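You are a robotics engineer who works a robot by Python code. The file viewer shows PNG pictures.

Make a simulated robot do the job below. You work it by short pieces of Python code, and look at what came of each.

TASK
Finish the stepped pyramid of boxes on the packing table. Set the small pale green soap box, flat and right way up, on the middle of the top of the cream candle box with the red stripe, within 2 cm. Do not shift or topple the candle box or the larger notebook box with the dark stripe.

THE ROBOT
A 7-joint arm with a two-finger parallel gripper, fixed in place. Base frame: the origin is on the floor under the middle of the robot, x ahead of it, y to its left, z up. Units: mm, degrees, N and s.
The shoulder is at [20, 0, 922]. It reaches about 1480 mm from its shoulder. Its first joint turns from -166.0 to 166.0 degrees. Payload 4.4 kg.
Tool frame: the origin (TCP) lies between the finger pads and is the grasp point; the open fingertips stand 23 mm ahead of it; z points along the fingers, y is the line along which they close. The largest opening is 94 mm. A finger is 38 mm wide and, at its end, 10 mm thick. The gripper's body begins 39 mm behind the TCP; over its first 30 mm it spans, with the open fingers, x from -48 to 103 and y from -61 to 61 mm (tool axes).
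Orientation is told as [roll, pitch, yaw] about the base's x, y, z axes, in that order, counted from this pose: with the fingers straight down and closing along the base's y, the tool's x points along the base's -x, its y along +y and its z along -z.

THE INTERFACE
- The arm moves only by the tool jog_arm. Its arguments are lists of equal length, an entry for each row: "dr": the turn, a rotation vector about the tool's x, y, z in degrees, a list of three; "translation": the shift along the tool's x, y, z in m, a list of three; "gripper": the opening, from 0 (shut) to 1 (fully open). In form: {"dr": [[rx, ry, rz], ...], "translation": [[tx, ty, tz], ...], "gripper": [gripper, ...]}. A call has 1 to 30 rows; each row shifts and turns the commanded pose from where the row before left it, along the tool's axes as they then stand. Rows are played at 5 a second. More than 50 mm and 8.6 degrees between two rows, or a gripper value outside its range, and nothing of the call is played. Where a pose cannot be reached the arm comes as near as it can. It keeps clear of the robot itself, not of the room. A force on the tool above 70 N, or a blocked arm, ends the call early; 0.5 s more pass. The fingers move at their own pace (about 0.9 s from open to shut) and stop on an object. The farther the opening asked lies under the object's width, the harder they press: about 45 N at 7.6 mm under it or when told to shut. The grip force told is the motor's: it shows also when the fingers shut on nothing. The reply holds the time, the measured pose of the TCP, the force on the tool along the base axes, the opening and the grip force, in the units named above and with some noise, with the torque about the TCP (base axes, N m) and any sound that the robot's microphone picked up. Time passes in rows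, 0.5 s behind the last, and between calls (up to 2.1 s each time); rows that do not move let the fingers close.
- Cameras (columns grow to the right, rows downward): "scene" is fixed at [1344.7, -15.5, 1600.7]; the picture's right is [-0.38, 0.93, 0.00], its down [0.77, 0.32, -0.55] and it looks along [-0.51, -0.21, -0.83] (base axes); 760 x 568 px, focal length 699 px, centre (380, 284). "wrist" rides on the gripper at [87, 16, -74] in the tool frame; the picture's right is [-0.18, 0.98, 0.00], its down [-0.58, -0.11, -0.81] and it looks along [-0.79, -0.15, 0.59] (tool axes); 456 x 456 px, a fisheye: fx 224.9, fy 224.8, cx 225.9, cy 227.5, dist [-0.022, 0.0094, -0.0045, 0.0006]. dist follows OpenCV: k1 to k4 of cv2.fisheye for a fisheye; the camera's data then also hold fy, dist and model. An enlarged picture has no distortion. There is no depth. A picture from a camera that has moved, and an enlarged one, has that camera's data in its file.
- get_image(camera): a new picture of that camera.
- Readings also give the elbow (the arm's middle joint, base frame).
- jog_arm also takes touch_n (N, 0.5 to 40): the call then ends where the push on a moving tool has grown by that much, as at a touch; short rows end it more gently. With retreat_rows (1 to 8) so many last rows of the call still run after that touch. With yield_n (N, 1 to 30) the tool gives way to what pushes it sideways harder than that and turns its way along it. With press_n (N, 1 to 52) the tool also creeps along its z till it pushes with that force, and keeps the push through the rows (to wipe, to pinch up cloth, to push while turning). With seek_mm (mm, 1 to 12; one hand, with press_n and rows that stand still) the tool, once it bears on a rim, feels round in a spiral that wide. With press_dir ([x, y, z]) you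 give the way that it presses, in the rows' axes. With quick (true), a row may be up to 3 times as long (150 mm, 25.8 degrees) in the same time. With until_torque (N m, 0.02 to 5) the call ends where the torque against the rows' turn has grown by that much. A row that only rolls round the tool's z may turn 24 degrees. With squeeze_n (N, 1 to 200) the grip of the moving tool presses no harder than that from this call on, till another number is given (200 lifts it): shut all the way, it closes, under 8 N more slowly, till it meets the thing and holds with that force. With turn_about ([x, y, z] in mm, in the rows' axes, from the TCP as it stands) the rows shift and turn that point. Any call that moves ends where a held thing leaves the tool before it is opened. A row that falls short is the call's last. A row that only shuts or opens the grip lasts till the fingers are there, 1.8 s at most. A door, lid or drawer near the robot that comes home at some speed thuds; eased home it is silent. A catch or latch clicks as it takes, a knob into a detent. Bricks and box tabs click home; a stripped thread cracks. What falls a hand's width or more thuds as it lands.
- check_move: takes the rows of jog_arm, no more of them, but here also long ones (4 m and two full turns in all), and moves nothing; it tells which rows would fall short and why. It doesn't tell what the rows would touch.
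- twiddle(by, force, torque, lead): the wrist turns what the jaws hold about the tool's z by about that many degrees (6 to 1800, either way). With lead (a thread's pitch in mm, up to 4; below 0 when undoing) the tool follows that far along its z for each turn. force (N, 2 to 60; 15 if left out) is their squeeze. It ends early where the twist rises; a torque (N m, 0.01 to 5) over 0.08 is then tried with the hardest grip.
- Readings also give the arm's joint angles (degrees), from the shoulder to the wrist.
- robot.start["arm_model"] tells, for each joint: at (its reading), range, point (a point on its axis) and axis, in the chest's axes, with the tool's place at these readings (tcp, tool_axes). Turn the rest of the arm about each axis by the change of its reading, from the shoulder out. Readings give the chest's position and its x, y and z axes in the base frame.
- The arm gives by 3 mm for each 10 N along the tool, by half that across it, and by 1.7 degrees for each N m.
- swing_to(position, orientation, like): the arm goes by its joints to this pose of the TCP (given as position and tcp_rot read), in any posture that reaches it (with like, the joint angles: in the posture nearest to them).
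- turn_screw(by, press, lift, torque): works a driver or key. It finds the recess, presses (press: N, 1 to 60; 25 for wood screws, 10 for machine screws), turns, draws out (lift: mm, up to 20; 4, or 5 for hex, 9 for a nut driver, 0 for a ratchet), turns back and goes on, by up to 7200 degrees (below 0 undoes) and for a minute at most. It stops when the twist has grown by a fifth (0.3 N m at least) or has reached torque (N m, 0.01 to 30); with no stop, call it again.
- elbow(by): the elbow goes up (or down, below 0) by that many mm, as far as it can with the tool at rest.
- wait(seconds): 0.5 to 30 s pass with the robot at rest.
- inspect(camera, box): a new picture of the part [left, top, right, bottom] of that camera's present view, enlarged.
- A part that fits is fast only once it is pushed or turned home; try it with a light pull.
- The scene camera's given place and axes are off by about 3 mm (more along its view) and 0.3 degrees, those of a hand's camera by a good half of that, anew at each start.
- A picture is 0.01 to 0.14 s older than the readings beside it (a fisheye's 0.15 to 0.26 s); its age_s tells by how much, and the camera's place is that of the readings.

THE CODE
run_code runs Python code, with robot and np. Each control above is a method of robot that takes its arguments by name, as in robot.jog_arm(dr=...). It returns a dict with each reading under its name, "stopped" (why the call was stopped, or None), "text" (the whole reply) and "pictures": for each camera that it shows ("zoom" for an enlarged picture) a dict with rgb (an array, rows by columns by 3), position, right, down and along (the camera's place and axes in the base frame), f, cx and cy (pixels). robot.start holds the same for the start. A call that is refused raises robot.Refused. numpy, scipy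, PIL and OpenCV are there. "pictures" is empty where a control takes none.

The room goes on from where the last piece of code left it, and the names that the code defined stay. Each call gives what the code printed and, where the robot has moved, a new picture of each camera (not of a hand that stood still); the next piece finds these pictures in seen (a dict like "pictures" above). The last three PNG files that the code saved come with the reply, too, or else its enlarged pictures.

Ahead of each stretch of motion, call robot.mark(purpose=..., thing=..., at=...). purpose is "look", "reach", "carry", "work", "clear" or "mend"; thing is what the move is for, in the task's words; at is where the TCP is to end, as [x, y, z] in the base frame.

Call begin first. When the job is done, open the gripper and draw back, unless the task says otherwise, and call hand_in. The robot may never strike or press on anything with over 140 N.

Request:
begin()

```text
The code runs in /workdir/runs/start0.
t: 0.0
position: [689.5, -24.7, 1092.7]
tcp_rot: [0.0, 0.0, 0.0]
wrist_force: [0.4, -0.4, -0.7]
ft_torque: [0.02, -0.03, 0.03]
grip_width: 94.0
grasp_force: 0.0
joint angles: [2.1, -1.5, 16.2, 109.0, 0.0, 56.3, -2.1]
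elbow: [144.5, -4.3, 1572.1]
chest position: [-0.2, 0.6, 922.8]
chest axes: [[1.0, 0.0, 0.0], [0.0, 1.0, 0.0], [0.0, 0.0, 1.0]]
at 0 s; pictures: scene, wrist
```

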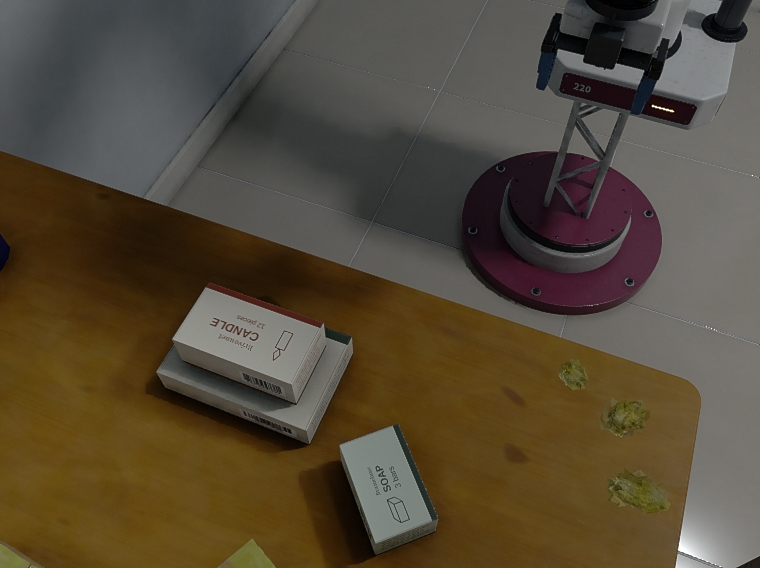

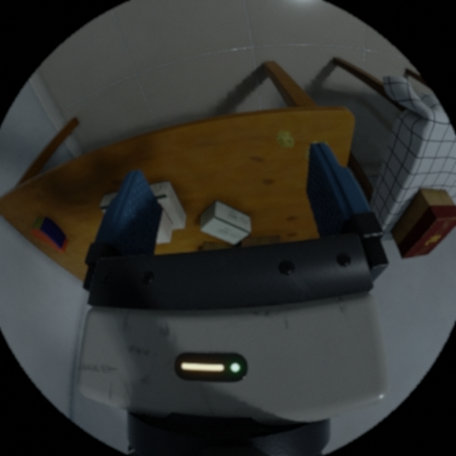

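```python
print({k:v for k,v in robot.start.items() if k not in('pictures','text')})
for c,p in robot.start['pictures'].items():
    print(c,{k:v for k,v in p.items() if k!='rgb'})
from PIL import Image
z1=robot.inspect(camera='scene',box=[300,410,480,568])['pictures']['zoom']
z2=robot.inspect(camera='scene',box=[140,260,370,460])['pictures']['zoom']
z3=robot.inspect(camera='wrist',box=[140,160,280,280])['pictures']['zoom']
for z in (z1,z2,z3): print({k:(v if k!='rgb' else v.shape) for k,v in z.items()})
```

```text
{'stopped': None, 't': 0.0, 'position': [689.5, -24.7, 1092.7], 'tcp_rot': [0.0, 0.0, 0.0], 'wrist_force': [0.4, -0.4, -0.7], 'ft_torque': [0.02, -0.03, 0.03], 'grip_width': 94.0, 'grasp_force': 0.0, 'joint angles': [2.1, -1.5, 16.2, 109.0, 0.0, 56.3, -2.1], 'elbow': [144.5, -4.3, 1572.1], 'chest position': [-0.2, 0.6, 922.8], 'chest axes': [[1.0, 0.0, 0.0], [0.0, 1.0, 0.0], [0.0, 0.0, 1.0]], 'arm_model': {'at': [2.15, -1.49, 16.17, 108.99, -0.01, 56.31, -2.14], 'range': [[-164.0, 164.0], [-84.0, 118.0], [-26.0, 95.0], [2.0, 147.0], [-164.0, 164.0], [-115.0, 115.0], [-172.0, 172.0]], 'point': [[20.0, 0.0, -221.9], [20.0, 0.0, 0.0], [11.2, 0.3, 337.9], [144.1, -4.7, 652.4], [337.3, -11.9, 582.4], [690.2, -25.2, 347.2], [690.2, -25.2, 277.2]], 'axis': [[0.0, 0.0, -1.0], [0.0375, 0.9993, 0.0], [0.0375, 0.9993, 0.0], [0.0375, 0.9993, 0.0], [0.8316, -0.0312, -0.5545], [0.0374, 0.9993, -0.0002], [0.0002, -0.0002, -1.0]], 'slides': [False, False, False, False, False, False, False], 'tcp': [690.2, -25.2, 170.2], 'tool_axes': [[-1.0, 0.0, -0.0002], [0.0, 1.0, -0.0002], [0.0002, -0.0002, -1.0]]}}
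scene {'position': array([1344.7,  -15.5, 1600.7]), 'right': array([-0.378 ,  0.9258,  0.    ]), 'down': array([ 0.7727,  0.3155, -0.5507]), 'along': array([-0.5099, -0.2082, -0.8347]), 'f': 698.9, 'cx': 380.0, 'cy': 284.0, 'age_s': 0.02}
wrist {'position': array([ 602.8,   -8.9, 1167.6]), 'right': array([ 1.830e-01,  9.831e-01, -1.000e-04]), 'down': array([ 0.5815, -0.1082,  0.8063]), 'along': array([ 0.7927, -0.1476, -0.5914]), 'f': 224.9, 'cx': 225.9, 'cy': 227.5, 'fy': 224.8, 'dist': array([-0.022 ,  0.0094, -0.0045,  0.0006]), 'model': 'fisheye', 'age_s': 0.192}
{'position': array([1344.7,  -15.5, 1600.7]), 'right': array([-0.378 ,  0.9258,  0.    ]), 'down': array([ 0.7727,  0.3155, -0.5507]), 'along': array([-0.5099, -0.2082, -0.8347]), 'f': 2512.6, 'cx': 344.1, 'cy': -453.0, 'age_s': 0.02, 'rgb': (568, 760, 3)}
{'position': array([1344.7,  -15.5, 1600.7]), 'right': array([-0.378 ,  0.9258,  0.    ]), 'down': array([ 0.7727,  0.3155, -0.5507]), 'along': array([-0.5099, -0.2082, -0.8347]), 'f': 1985.0, 'cx': 735.0, 'cy': 68.2, 'age_s': 0.02, 'rgb': (568, 760, 3)}
{'position': array([ 602.8,   -8.9, 1167.6]), 'right': array([ 1.830e-01,  9.831e-01, -1.000e-04]), 'down': array([ 0.5815, -0.1082,  0.8063]), 'along': array([ 0.7927, -0.1476, -0.5914]), 'f': 679.6, 'cx': 283.2, 'cy': 253.8, 'age_s': 0.192, 'rgb': (456, 456, 3)}
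at 0 s; pictures: 002_zoom.png, 003_zoom.png, 004_zoom.png
```

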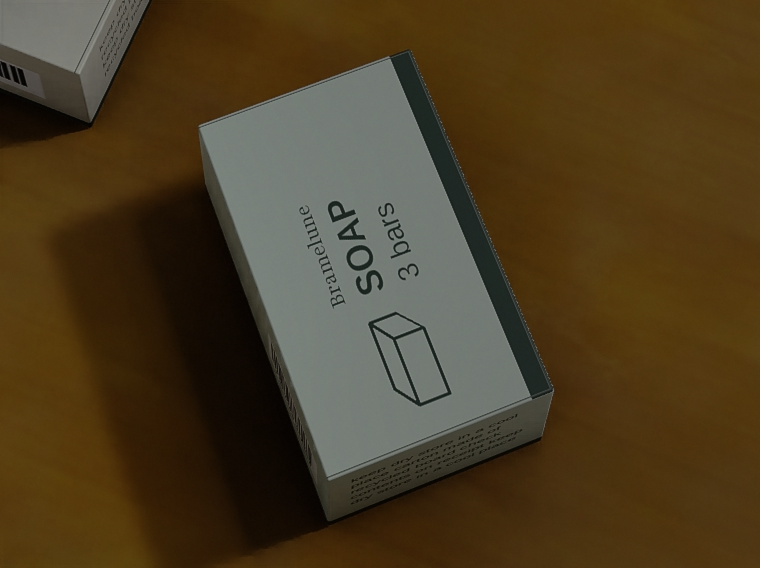

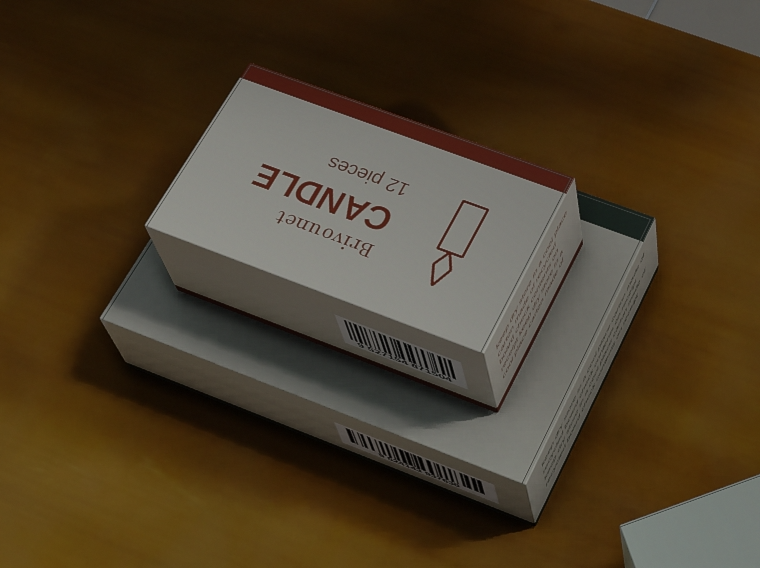

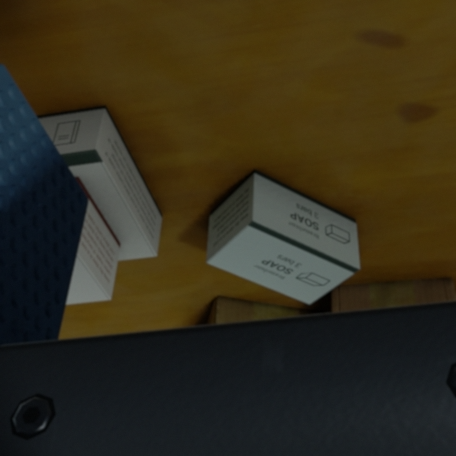

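```python
def ray(p,u,v):
    d=p['along']+p['right']*(u-p['cx'])/p['f']+p['down']*(v-p['cy'])/p['f']
    return np.array(p['position']),d/np.linalg.norm(d)
def tri(*rs):
    A=np.zeros((3,3));b=np.zeros(3)
    for o,d in rs:
        M=np.eye(3)-np.outer(d,d);A+=M;b+=M@o
    x=np.linalg.solve(A,b)
    return x,[round(float(np.linalg.norm(np.cross(x-o,d))),1) for o,d in rs]
def atz(p,u,v,z):
    o,d=ray(p,u,v);return o+d*(z-o[2])/d[2]
def proj(p,X):
    d=np.array(X)-p['position'];z=d@p['along']
    return np.array([p['cx']+p['f']*(d@p['right'])/z,p['cy']+p['f']*(d@p['down'])/z])
np.set_printoptions(precision=1,suppress=True)
for n,a,b in [('A',(199,127),(207,262)),('B',(410,50),(250,222)),('C',(554,389),(360,269)),('D',(329,479),(310,305)),("C'",(541,439),(356,221)),("A'",(206,186),(209,213))]:
    print(n,tri(ray(z1,*a),ray(z3,*b)))
for n,a,b in [('nb top near',(655,218),(101,161)),('nb top far',(528,485),(158,256)),('nb bot near',(658,266),(106,107)),('nb bot far',(535,525),(162,217)),('cd top far',(484,352),(112,299)),('cd bot far',(497,411),(119,245))]:
    print(n,tri(ray(z2,*a),ray(z3,*b)))
def sv(z,n,g=1.8,s=1):
    im=Image.fromarray(np.clip(z['rgb'].astype(float)*g,0,255).astype(np.uint8))
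    if s!=1: im=im.resize((im.width*s,im.height*s),Image.BICUBIC)
    im.save(n)
sv(z1,'a.png',2,2);sv(z2,'b.png',2,2);sv(z3,'c.png',2.2,2)
```

```text
A (array([1088.6, -171.1,  805. ]), [0.6, 0.6])
B (array([1037.5, -117.7,  806. ]), [0.7, 0.7])
C (array([1124.4,  -34.3,  805.7]), [0.8, 0.8])
D (array([1175.9,  -88.9,  807.2]), [0.5, 0.5])
C' (array([1125.2,  -34.3,  747.8]), [0.7, 0.7])
A' (array([1088.3, -172.3,  746.6]), [0.1, 0.1])
nb top near (array([ 948. , -216.1,  803.2]), [1.2, 1.2])
nb top far (array([1083.7, -217.2,  795.6]), [0.3, 0.3])
nb bot near (array([ 943.4, -218.9,  746.7]), [0.7, 0.7])
nb bot far (array([1084. , -218.4,  748.2]), [0.1, 0.1])
cd top far (array([1058.3, -243.1,  855.9]), [0.8, 0.8])
cd bot far (array([1058.5, -244.5,  797.4]), [0.3, 0.3])
at 0 s; pictures: a.png, b.png, c.png
```

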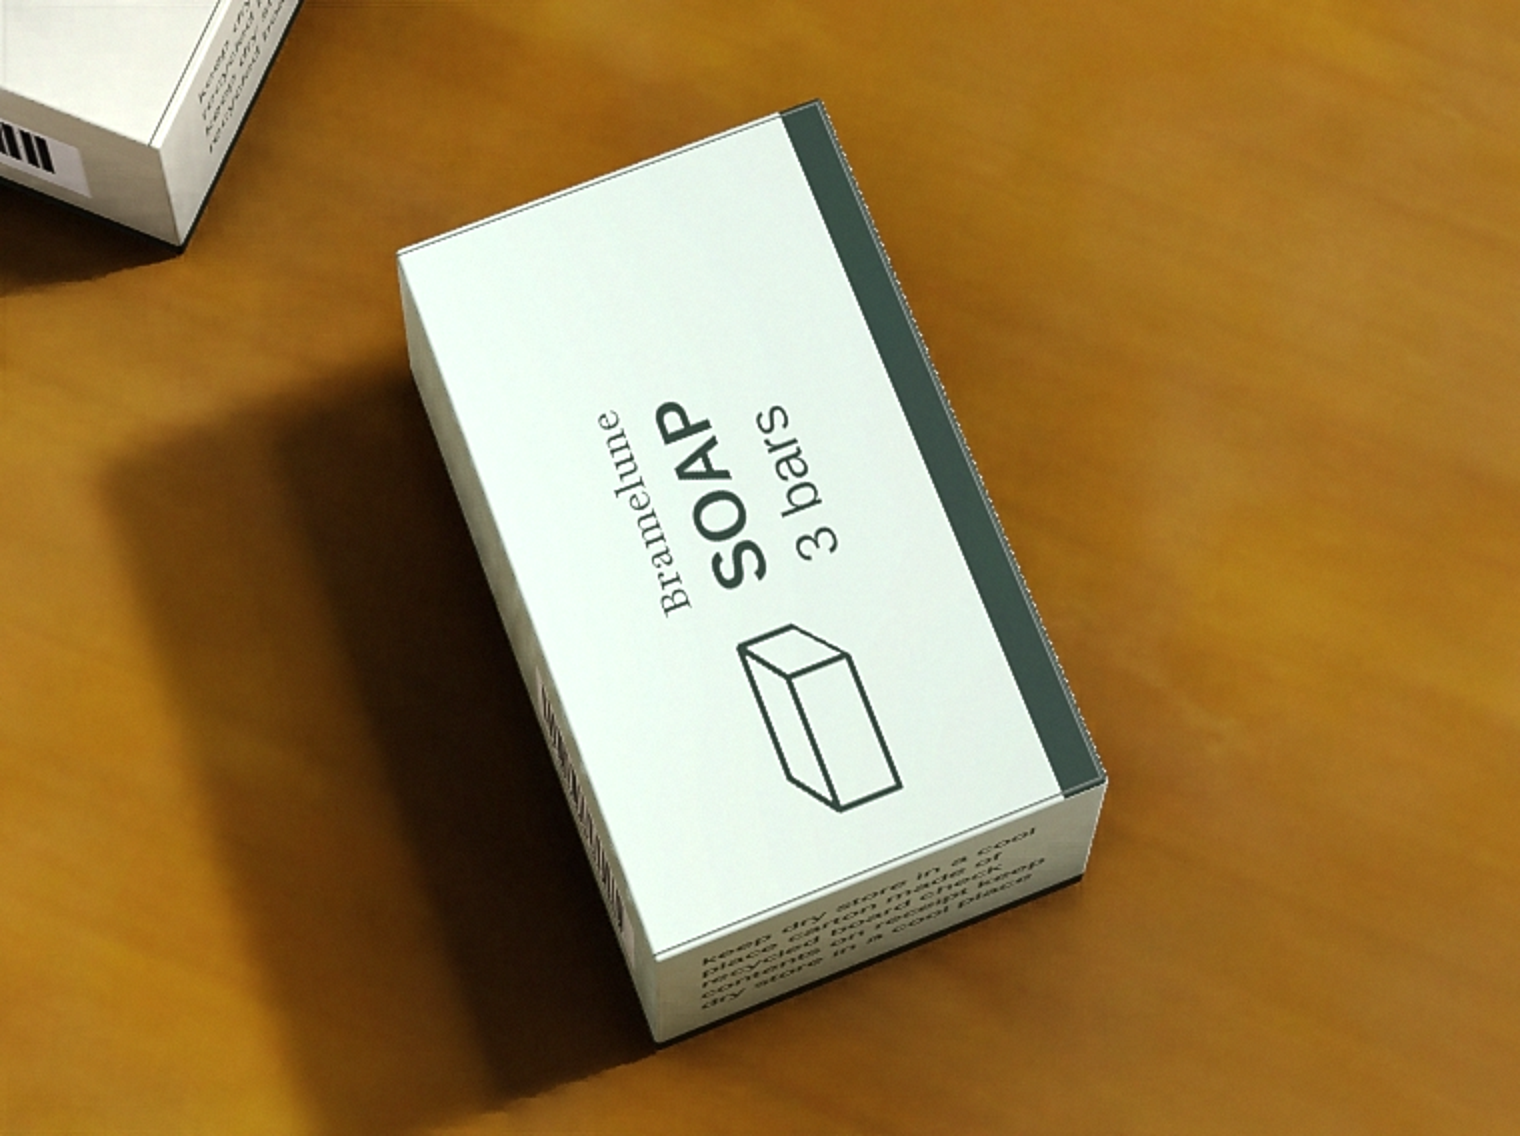

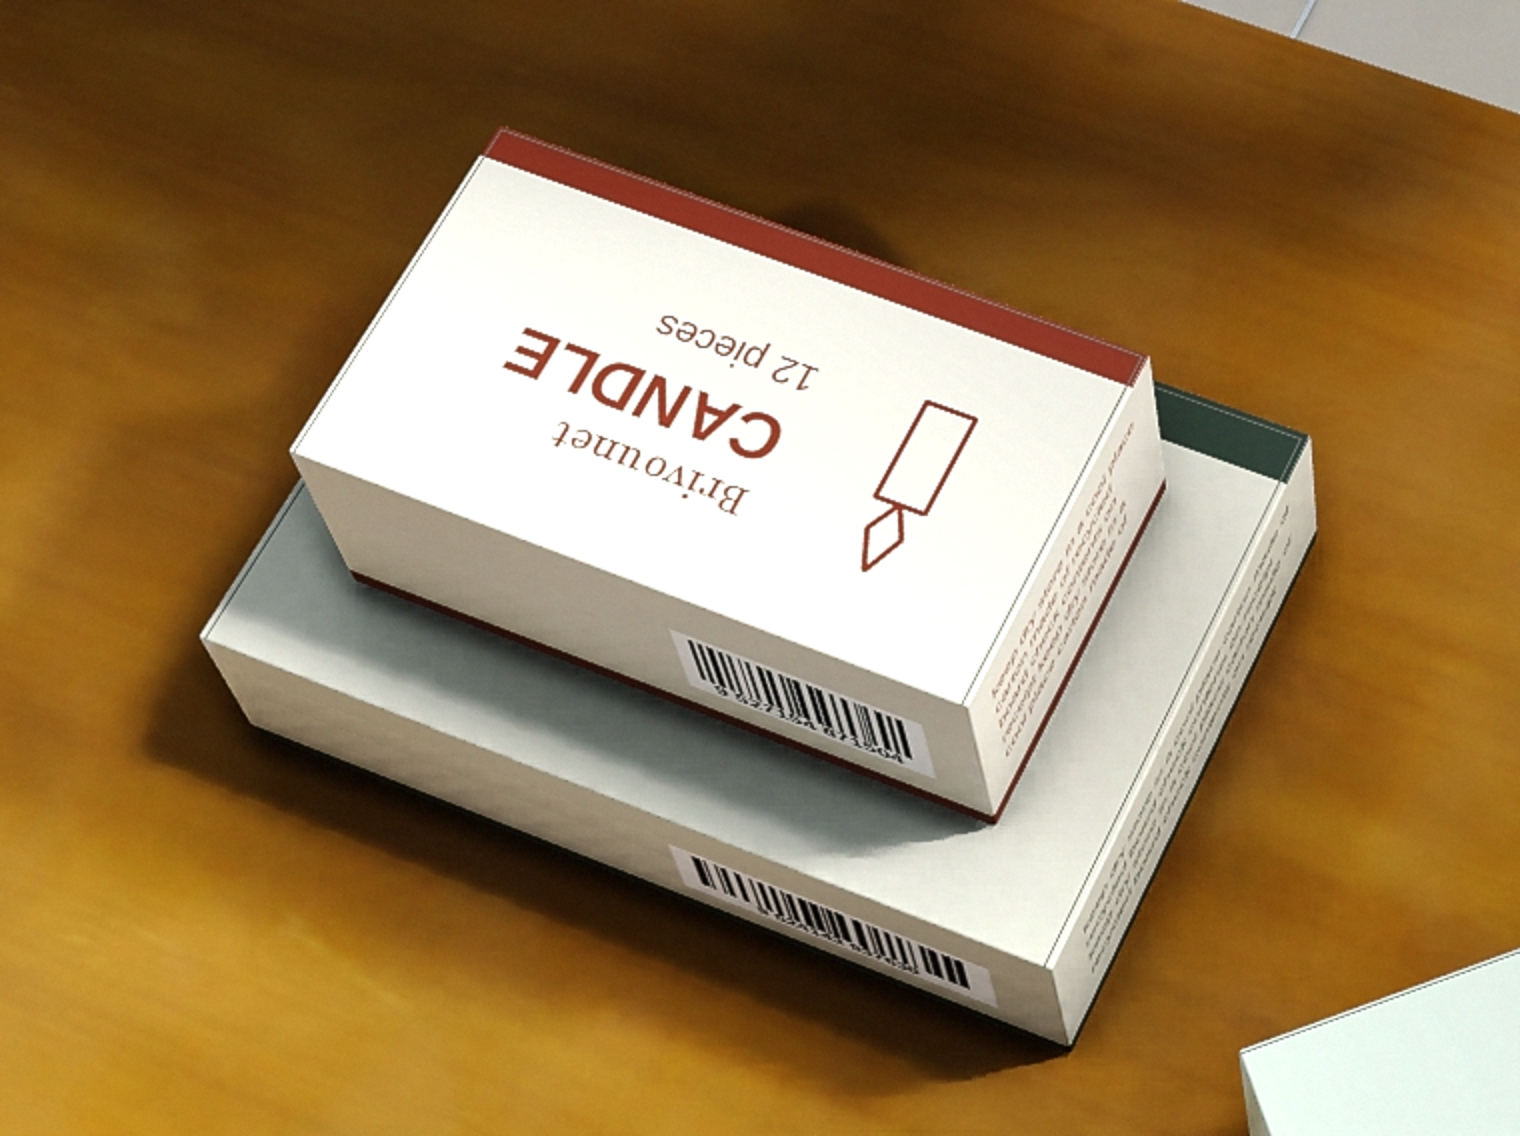

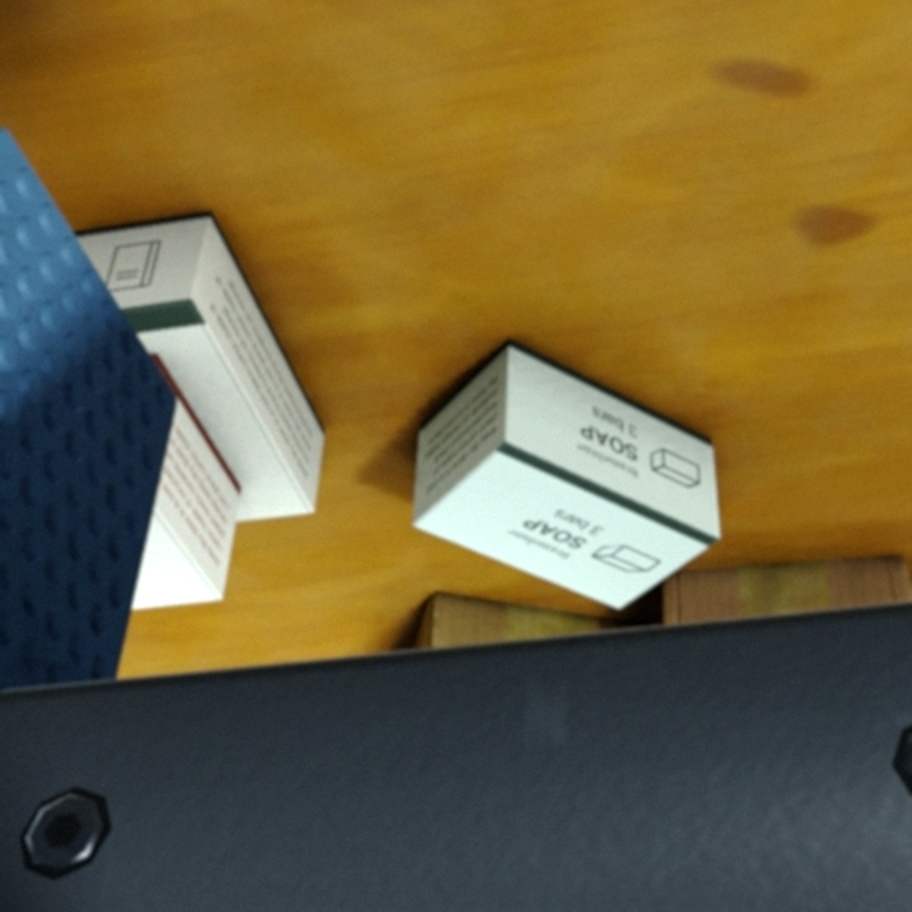

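```python
from scipy.spatial.transform import Rotation as Rot
from scipy.optimize import least_squares
def corner(cx,cy,yaw,L,W,z,sl,sw):
    a=np.radians(yaw);l=np.array([np.cos(a),np.sin(a)]);w=np.array([-np.sin(a),np.cos(a)])
    return np.r_[np.array([cx,cy])+sl*L/2*l+sw*W/2*w,z]
def fit(obs,x0):
    def res(x):
        return np.concatenate([(proj(p,corner(*x[:5],x[5] if t else x[6],sl,sw))-np.array(uv))*np.linalg.norm(np.r_[x[:2],x[5]]-p['position'])/p['f'] for p,uv,sl,sw,t in obs])
    r=least_squares(res,x0);return r.x,np.abs(r.fun).max()
so_s=[(z1,(198.5,126.5),-1,-1,1),(z1,(410.5,49.5),-1,1,1),(z1,(554,390),1,1,1),(z1,(328,479),1,-1,1),(z1,(329,525),1,-1,0),(z1,(541,440),1,1,0),(z1,(206,186),-1,-1,0)]
so_w=[(z3,(207,262),-1,-1,1),(z3,(251,221),-1,1,1),(z3,(360.5,268.5),1,1,1),(z3,(310,304.5),1,-1,1),(z3,(255,169.5),-1,1,0),(z3,(356,219.5),1,1,0)]
soap,e=fit(so_s+so_w,[1106,-103,44,120,74,806,747]);print('soap',soap,e)
cd_s=[(z2,(251,62.5),-1,1,1),(z2,(575,178),1,1,1),(z2,(483.5,352.5),1,-1,1),(z2,(145,226),-1,-1,1),(z2,(177,290),-1,-1,0),(z2,(498,412),1,-1,0),(z2,(583,244),1,1,0)]
cd_w=[(z3,(111,299.5),1,-1,1),(z3,(120,245),1,-1,0)]
cand,e=fit(cd_s+cd_w,[1010,-320,90,150,90,856,797]);print('candle',cand,e)
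nb_s=[(z2,(655,218),1,1,1),(z2,(526,484),1,-1,1),(z2,(100,318),-1,-1,1),(z2,(127,365),-1,-1,0),(z2,(535.5,526),1,-1,0),(z2,(658,266),1,1,0)]
nb_w=[(z3,(95,150),1,1,1),(z3,(157,256),1,-1,1),(z3,(106,106),1,1,0),(z3,(163,216),1,-1,0)]
nb,e=fit(nb_s+nb_w,[1010,-320,90,200,140,797,747]);print('nb',nb,e)
for uv in [(217,296),(332,286),(450,278)]: print('carton base',atz(z3,*uv,747))

R0=np.diag([-1.,1,-1])
def RM(rpy): return Rot.from_euler('xyz',rpy,degrees=True).as_matrix()@R0
def rows(p0,r0,poses,grip):
    p=np.array(p0,float);R=RM(r0);dr=[];tr=[]
    for q,rpy in poses:
        Rn=RM(rpy)
        tr.append((R.T@(np.array(q)-p)/1000).tolist());dr.append(Rot.from_matrix(R.T@Rn).as_rotvec(degrees=True).tolist())
        p=np.array(q,float);R=Rn
    g=list(grip) if hasattr(grip,'__len__') else [grip]*len(tr)
    return dict(dr=dr,translation=tr,gripper=[float(x) for x in g])
from math import comb
def bez(P,n,ramp=.3):
    P=np.array(P,float);k=len(P)-1;u=np.linspace(0,1,1000)
    C=sum(comb(k,i)*((1-u)**(k-i)*u**i)[:,None]*P[i] for i in range(k+1))
    s=np.r_[0,np.cumsum(np.linalg.norm(np.diff(C,axis=0),axis=1))]
    t=(np.arange(n)+.5)/n;v=np.minimum(1,np.minimum(t,1-t)/ramp);f=np.cumsum(v)/v.sum()
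    return np.stack([np.interp(f*s[-1],s,C[:,i]) for i in range(3)],1),f
st=robot.start
hov=np.array([soap[0],soap[1],865])
pts,f=bez([st['position'],[900,-62,1070],[hov[0],hov[1],1010],hov],17)
poses=[(q,[0,0,soap[2]*min(1,ff/0.9)]) for q,ff in zip(pts,f)]
rw=rows(st['position'],st['tcp_rot'],poses,1)
print(pts,np.linalg.norm(rw['translation'],axis=1).max()*1000,np.linalg.norm(rw['dr'],axis=1).max())
print(robot.check_move(**rw)['text'])
z4=robot.inspect(camera='scene',box=[0,420,400,568])
```

```text
soap [1106.6 -102.9   43.2  120.2   75.3  805.5  746.3] 1.273121270001651
candle [1014.3 -324.1   90.3  160.2   90.   855.9  796.9] 0.5842475134669062
nb [1014.1 -324.3   90.3  211.4  140.6  795.3  746.2] 0.8770168186273217
carton base [1232.9 -203.2  747. ]
carton base [1236.4  -71.3  747. ]
carton base [1244.4   58.2  747. ]
[[ 693.7  -25.4 1092.2]
 [ 706.3  -27.7 1090.8]
 [ 727.3  -31.4 1088.2]
 [ 756.6  -36.7 1084.1]
 [ 794.1  -43.6 1077.9]
 [ 836.4  -51.3 1069.5]
 [ 878.3  -59.1 1059.4]
 [ 919.6  -66.9 1047.1]
 [ 960.   -74.6 1032.1]
 [ 999.   -82.  1013.7]
 [1035.7  -89.1  990.8]
 [1068.   -95.3  962.1]
 [1090.2  -99.7  930.9]
 [1101.4 -101.9  903.2]
 [1105.6 -102.7  882.1]
 [1106.5 -102.9  869.3]
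 [1106.6 -102.9  865. ]] 43.79376155722002 4.030356664260591
every row is in reach
at 0 s; pictures: scene, wrist, 006_zoom.png
```

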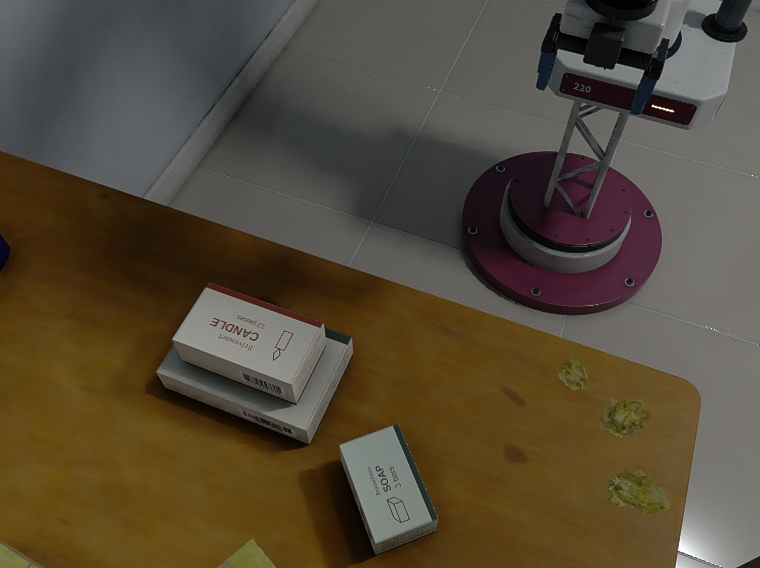

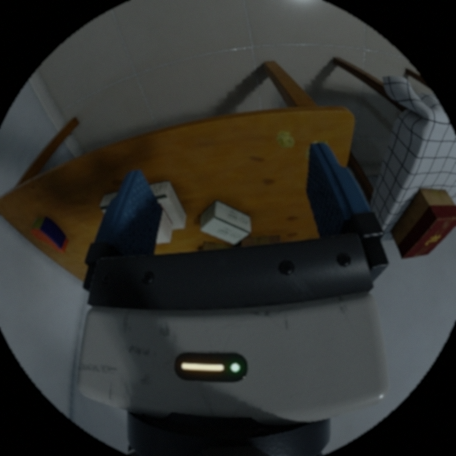

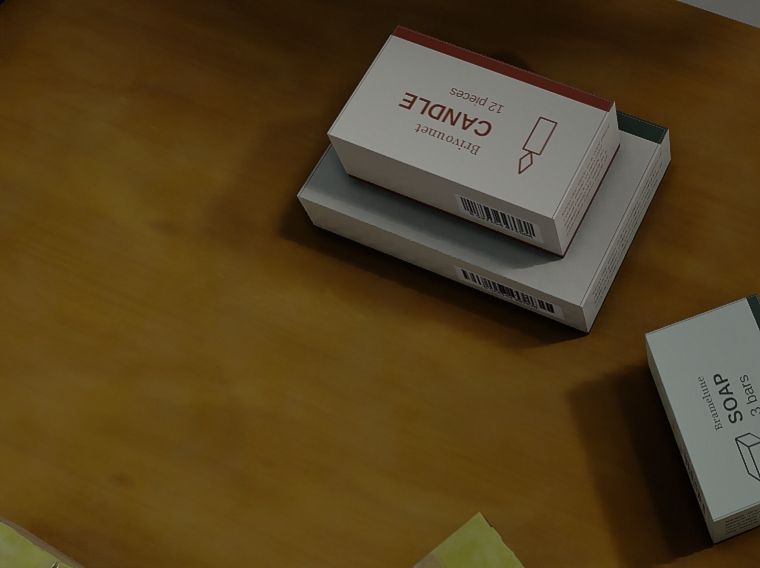

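```python
robot.mark(purpose='reach',thing='pale green soap box',at=[float(soap[0]),float(soap[1]),786.])
r=robot.jog_arm(**rw);print(r['text'])
w1=robot.inspect(camera='wrist',box=[110,40,350,280])['pictures']['zoom']
print({k:v for k,v in w1.items() if k!='rgb'})
from PIL import ImageDraw
def ov(z,n,boxes,g=1.8,s=2):
    im=Image.fromarray(np.clip(z['rgb'].astype(float)*g,0,255).astype(np.uint8));im=im.resize((im.width*s,im.height*s),Image.BICUBIC);d=ImageDraw.Draw(im)
    for b in boxes:
        for zz in b[5:7]:
            for sl in(-1,1):
                for sw in(-1,1):
                    X=corner(*b[:5],zz,sl,sw)
                    if (X-z['position'])@z['along']<=0: continue
                    u,v=proj(z,X)*s;d.ellipse([u-3,v-3,u+3,v+3],outline='red' if zz==b[5] else 'cyan')
    im.save(n)
ov(w1,'a.png',[soap])
```

```text
t: 3.9
position: [1107.2, -102.9, 864.7]
tcp_rot: [0.2, 0.0, 43.2]
wrist_force: [-0.5, 0.4, 0.2]
ft_torque: [-0.03, 0.01, 0.01]
grip_width: 94.0
grasp_force: 0.0
joint angles: [5.4, 42.2, 13.4, 65.7, 0.1, 58.8, -48.7]
elbow: [553.0, -51.4, 1323.2]
joints allow a turn about the tool's z of: [220.0, -120.0]
chest position: [-0.2, 0.6, 922.8]
chest axes: [[1.0, 0.0, 0.0], [0.0, 1.0, 0.0], [0.0, 0.0, 1.0]]
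{'position': array([1031.3, -149.5,  939.1]), 'right': array([-0.5,  0.8,  0. ]), 'down': array([0.5, 0.3, 0.8]), 'along': array([ 0.7,  0.4, -0.6]), 'f': 267.3, 'cx': 217.0, 'cy': 372.3, 'age_s': 0.205}
at 4 s; pictures: scene, wrist, a.png
```

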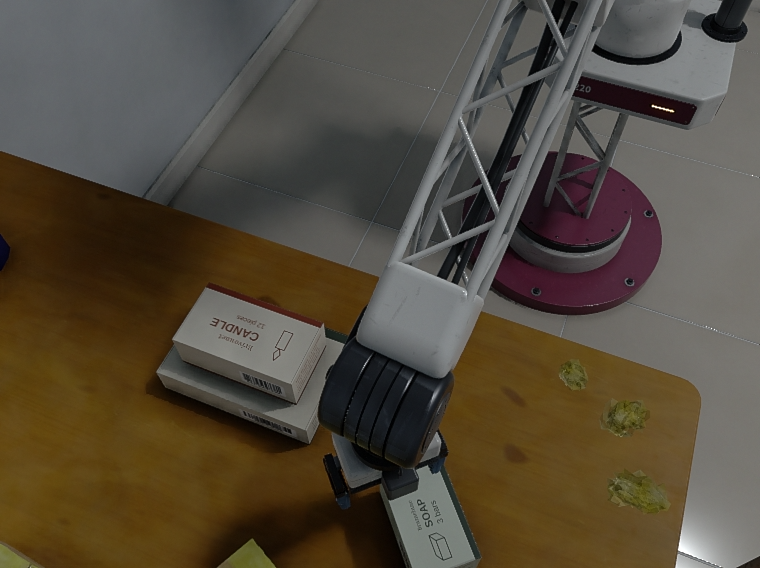

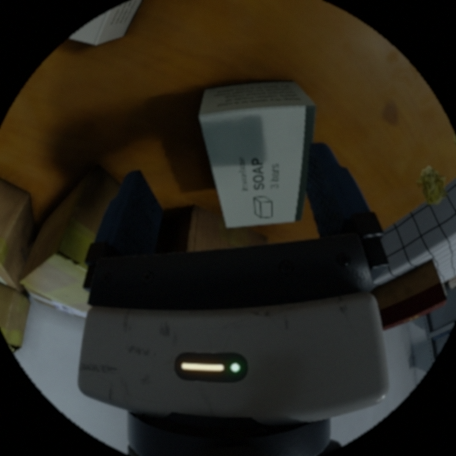

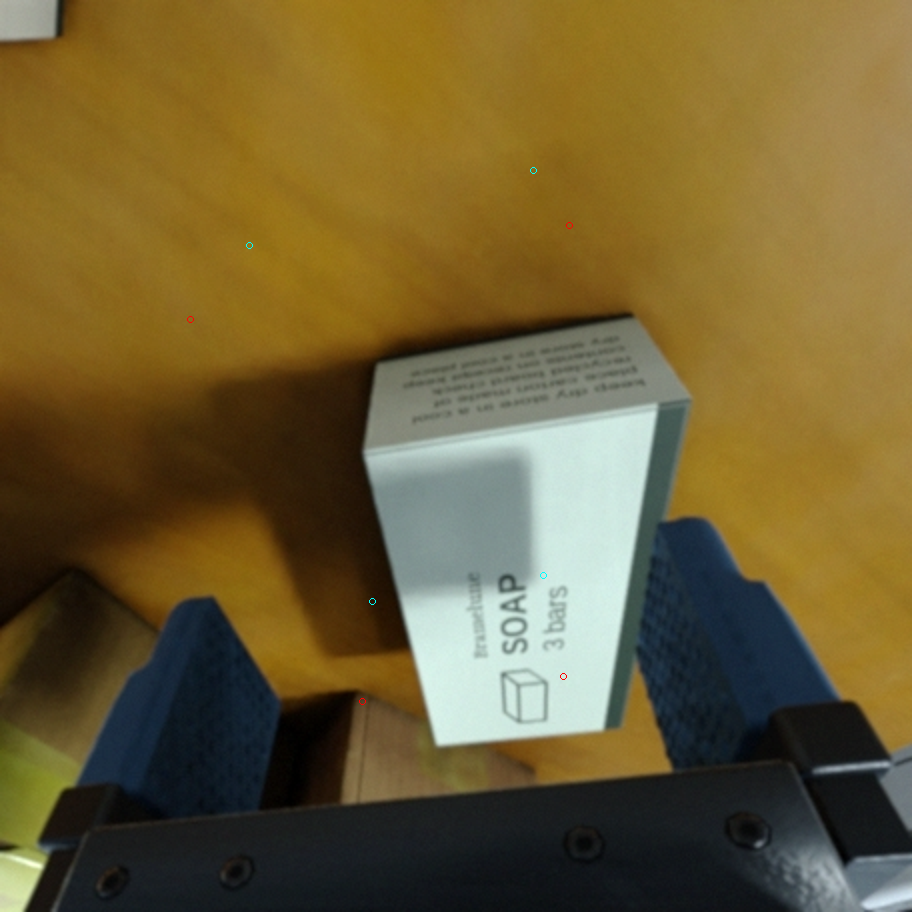

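```python
s2=robot.inspect(camera='scene',box=[350,440,510,568])['pictures']['zoom']
s3=robot.inspect(camera='scene',box=[140,260,370,460])['pictures']['zoom']
w2=robot.inspect(camera='wrist',box=[170,65,345,240])['pictures']['zoom']
o=[(w1,(363/2,453/2),-1,-1,1),(w1,(691/2,399/2),-1,1,1),(w1,(623/2,729/2),1,1,1),(w1,(437/2,746/2),1,-1,1),(w1,(376/2,359/2),-1,-1,0),(w1,(631/2,313/2),-1,1,0)]
for p,uv,sl,sw,t in o: print(atz(p,*uv,soap[5] if t else soap[6]))
def fitpose(obs,b):
    def res(x):
        return np.concatenate([(proj(p,corner(*x,b[3],b[4],b[5] if t else b[6],sl,sw))-np.array(uv)) for p,uv,sl,sw,t in obs])
    r=least_squares(res,b[:3]);return np.r_[r.x,b[3:]],np.abs(r.fun).max()
soap2,e=fitpose(o,soap);print(soap2,e)
ov(w2,'a.png',[soap2]);ov(s2,'b.png',[soap2]);ov(s3,'c.png',[cand,nb])
```

```text
[1093.3 -130.2  805.5]
[1043.   -73.4  805.5]
[1134.2    7.6  805.5]
[1184.8  -49.7  805.5]
[1093.4 -130.8  746.3]
[1043.4  -73.8  746.3]
[1113.3  -62.1   41.5  120.2   75.3  805.5  746.3] 1.2710750231223642
at 4 s; pictures: a.png, b.png, c.png
```

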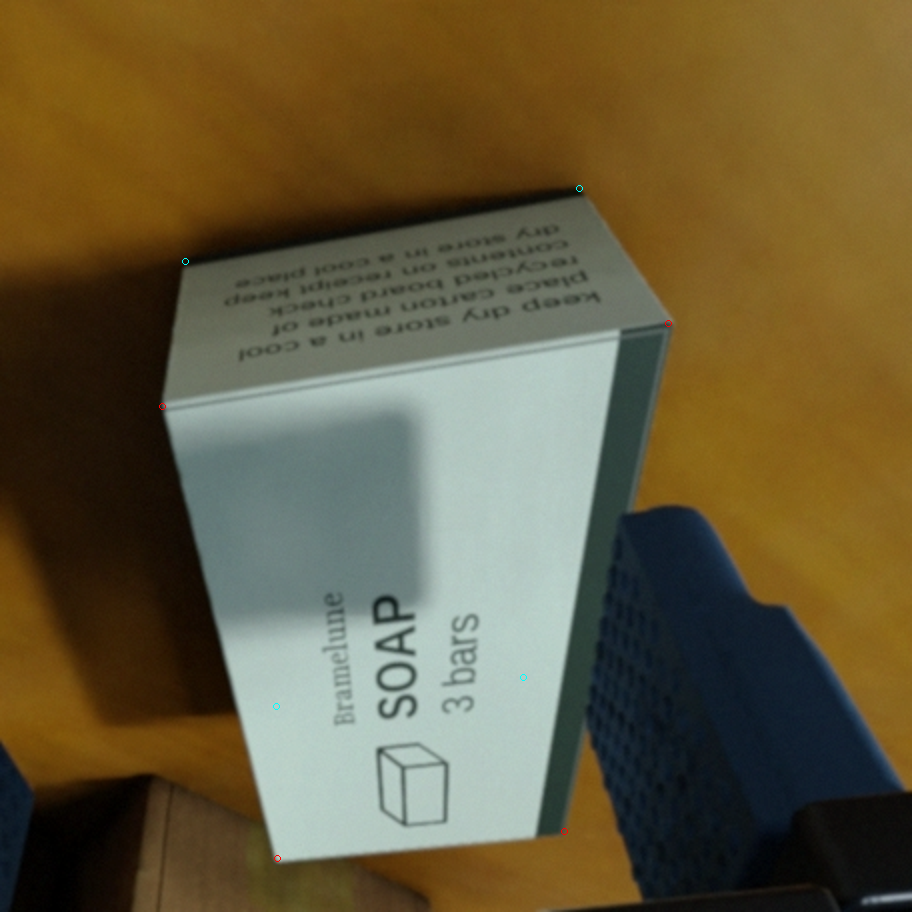

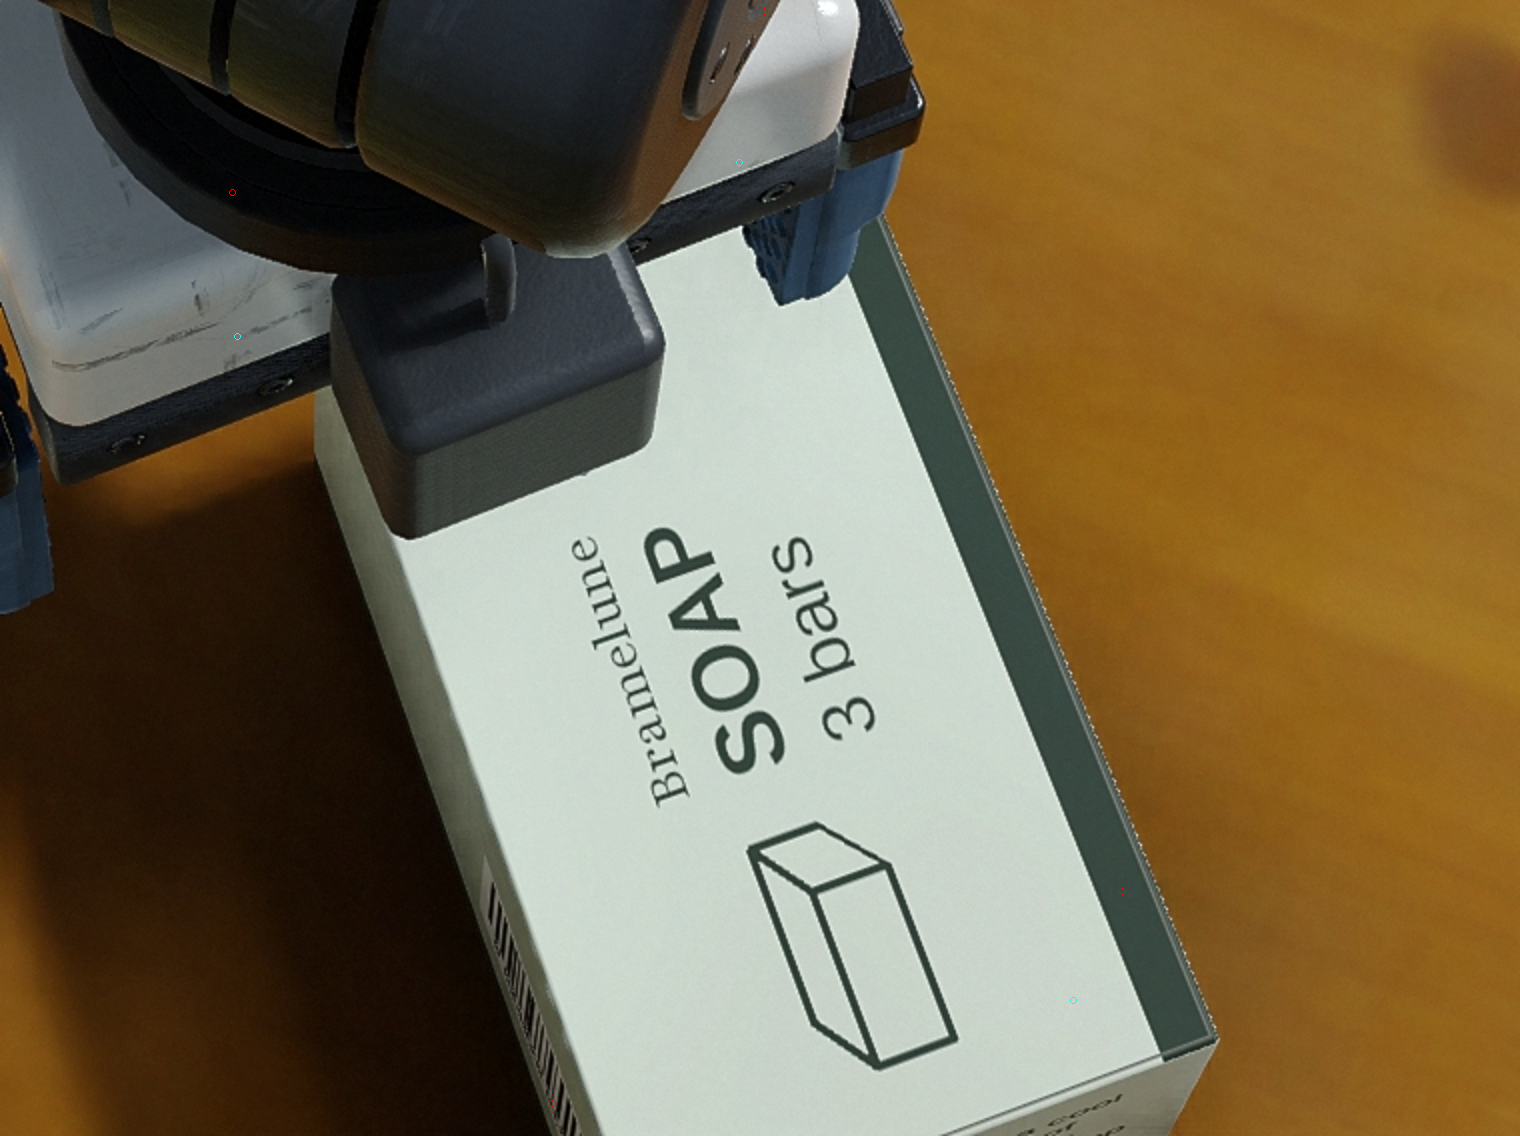

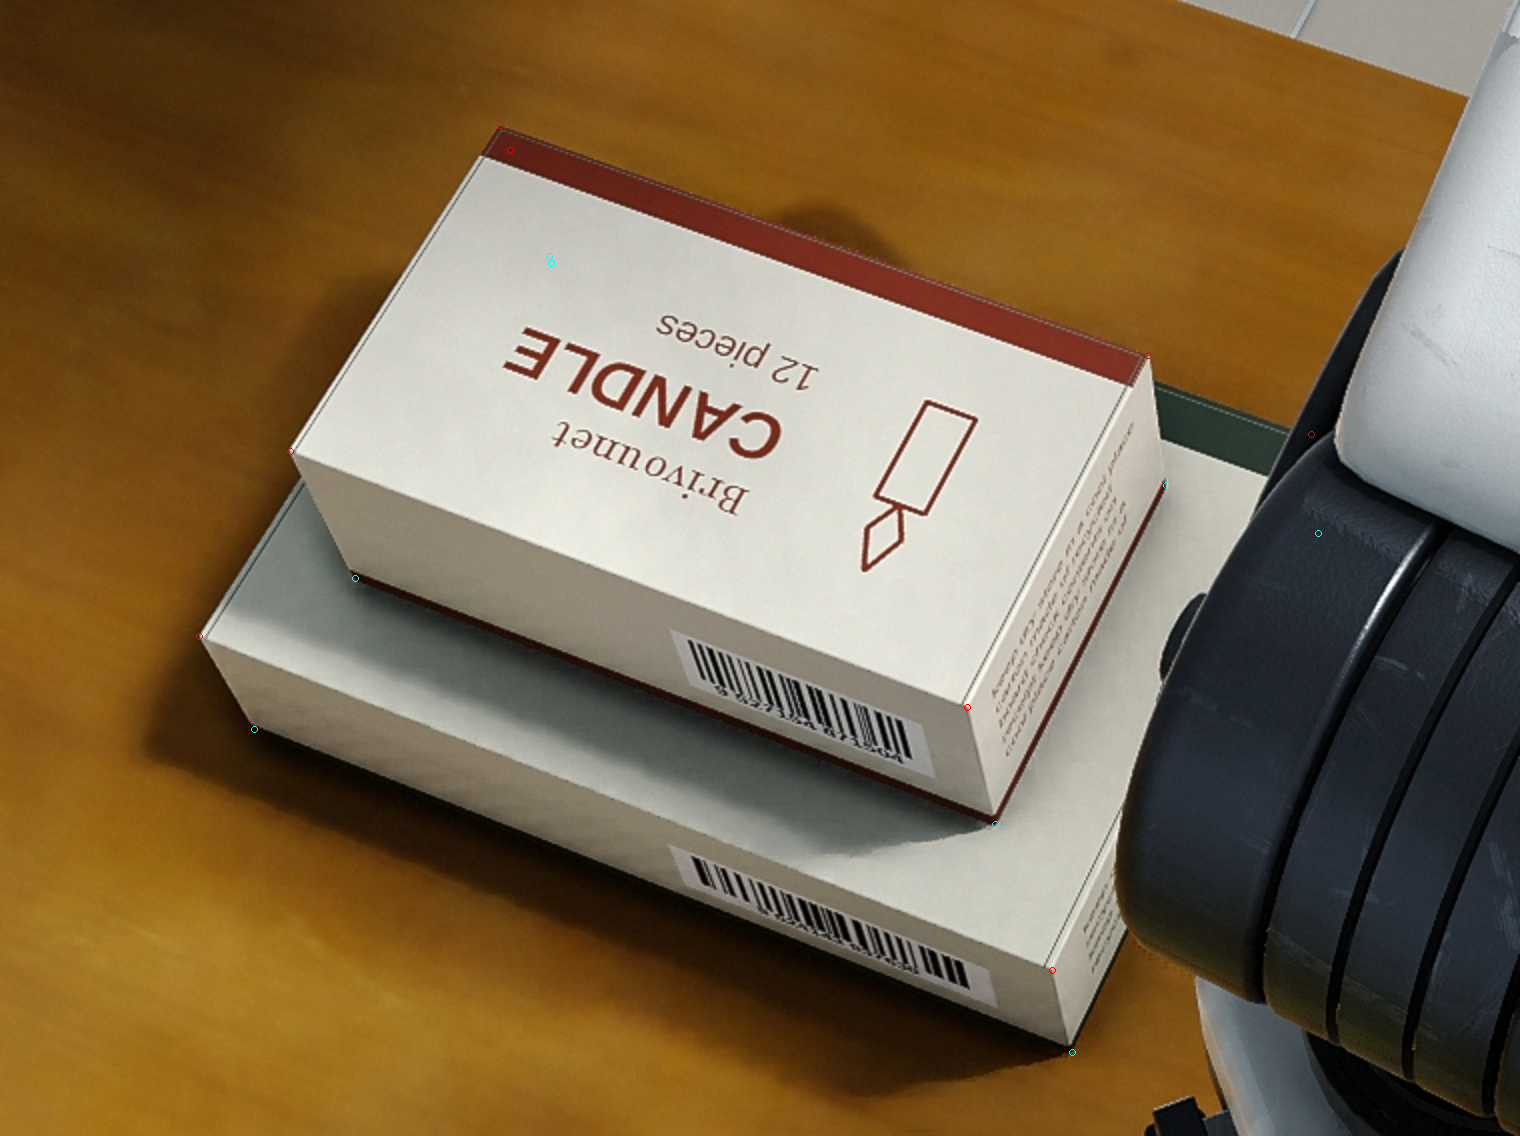

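```python
print('scene C',atz(s2,1219/2,1040/2,soap[5]),s2['age_s'],w2['age_s'])
r=robot.wait(seconds=0.8);print(r['text'])
s2=robot.inspect(camera='scene',box=[350,440,510,568])['pictures']['zoom']
w2=robot.inspect(camera='wrist',box=[170,80,345,255])['pictures']['zoom']
ov(w2,'a.png',[soap2]);ov(s2,'b.png',[soap2])
```

```text
scene C [1145.6   22.3  805.5] 0.034 0.205
t: 4.7
position: [1107.2, -102.9, 864.8]
tcp_rot: [0.2, 0.0, 43.2]
wrist_force: [0.3, 0.0, -0.5]
mean force: [0.09, 0.12, -0.03]
ft_torque: [-0.02, 0.0, 0.01]
grip_width: 94.0
grasp_force: 0.1
joint angles: [5.4, 42.2, 13.4, 65.7, 0.1, 58.8, -48.7]
elbow: [553.0, -51.4, 1323.2]
chest position: [-0.2, 0.6, 922.8]
chest axes: [[1.0, 0.0, 0.0], [0.0, 1.0, 0.0], [0.0, 0.0, 1.0]]
at 5 s; pictures: scene, wrist, a.png, b.png
```

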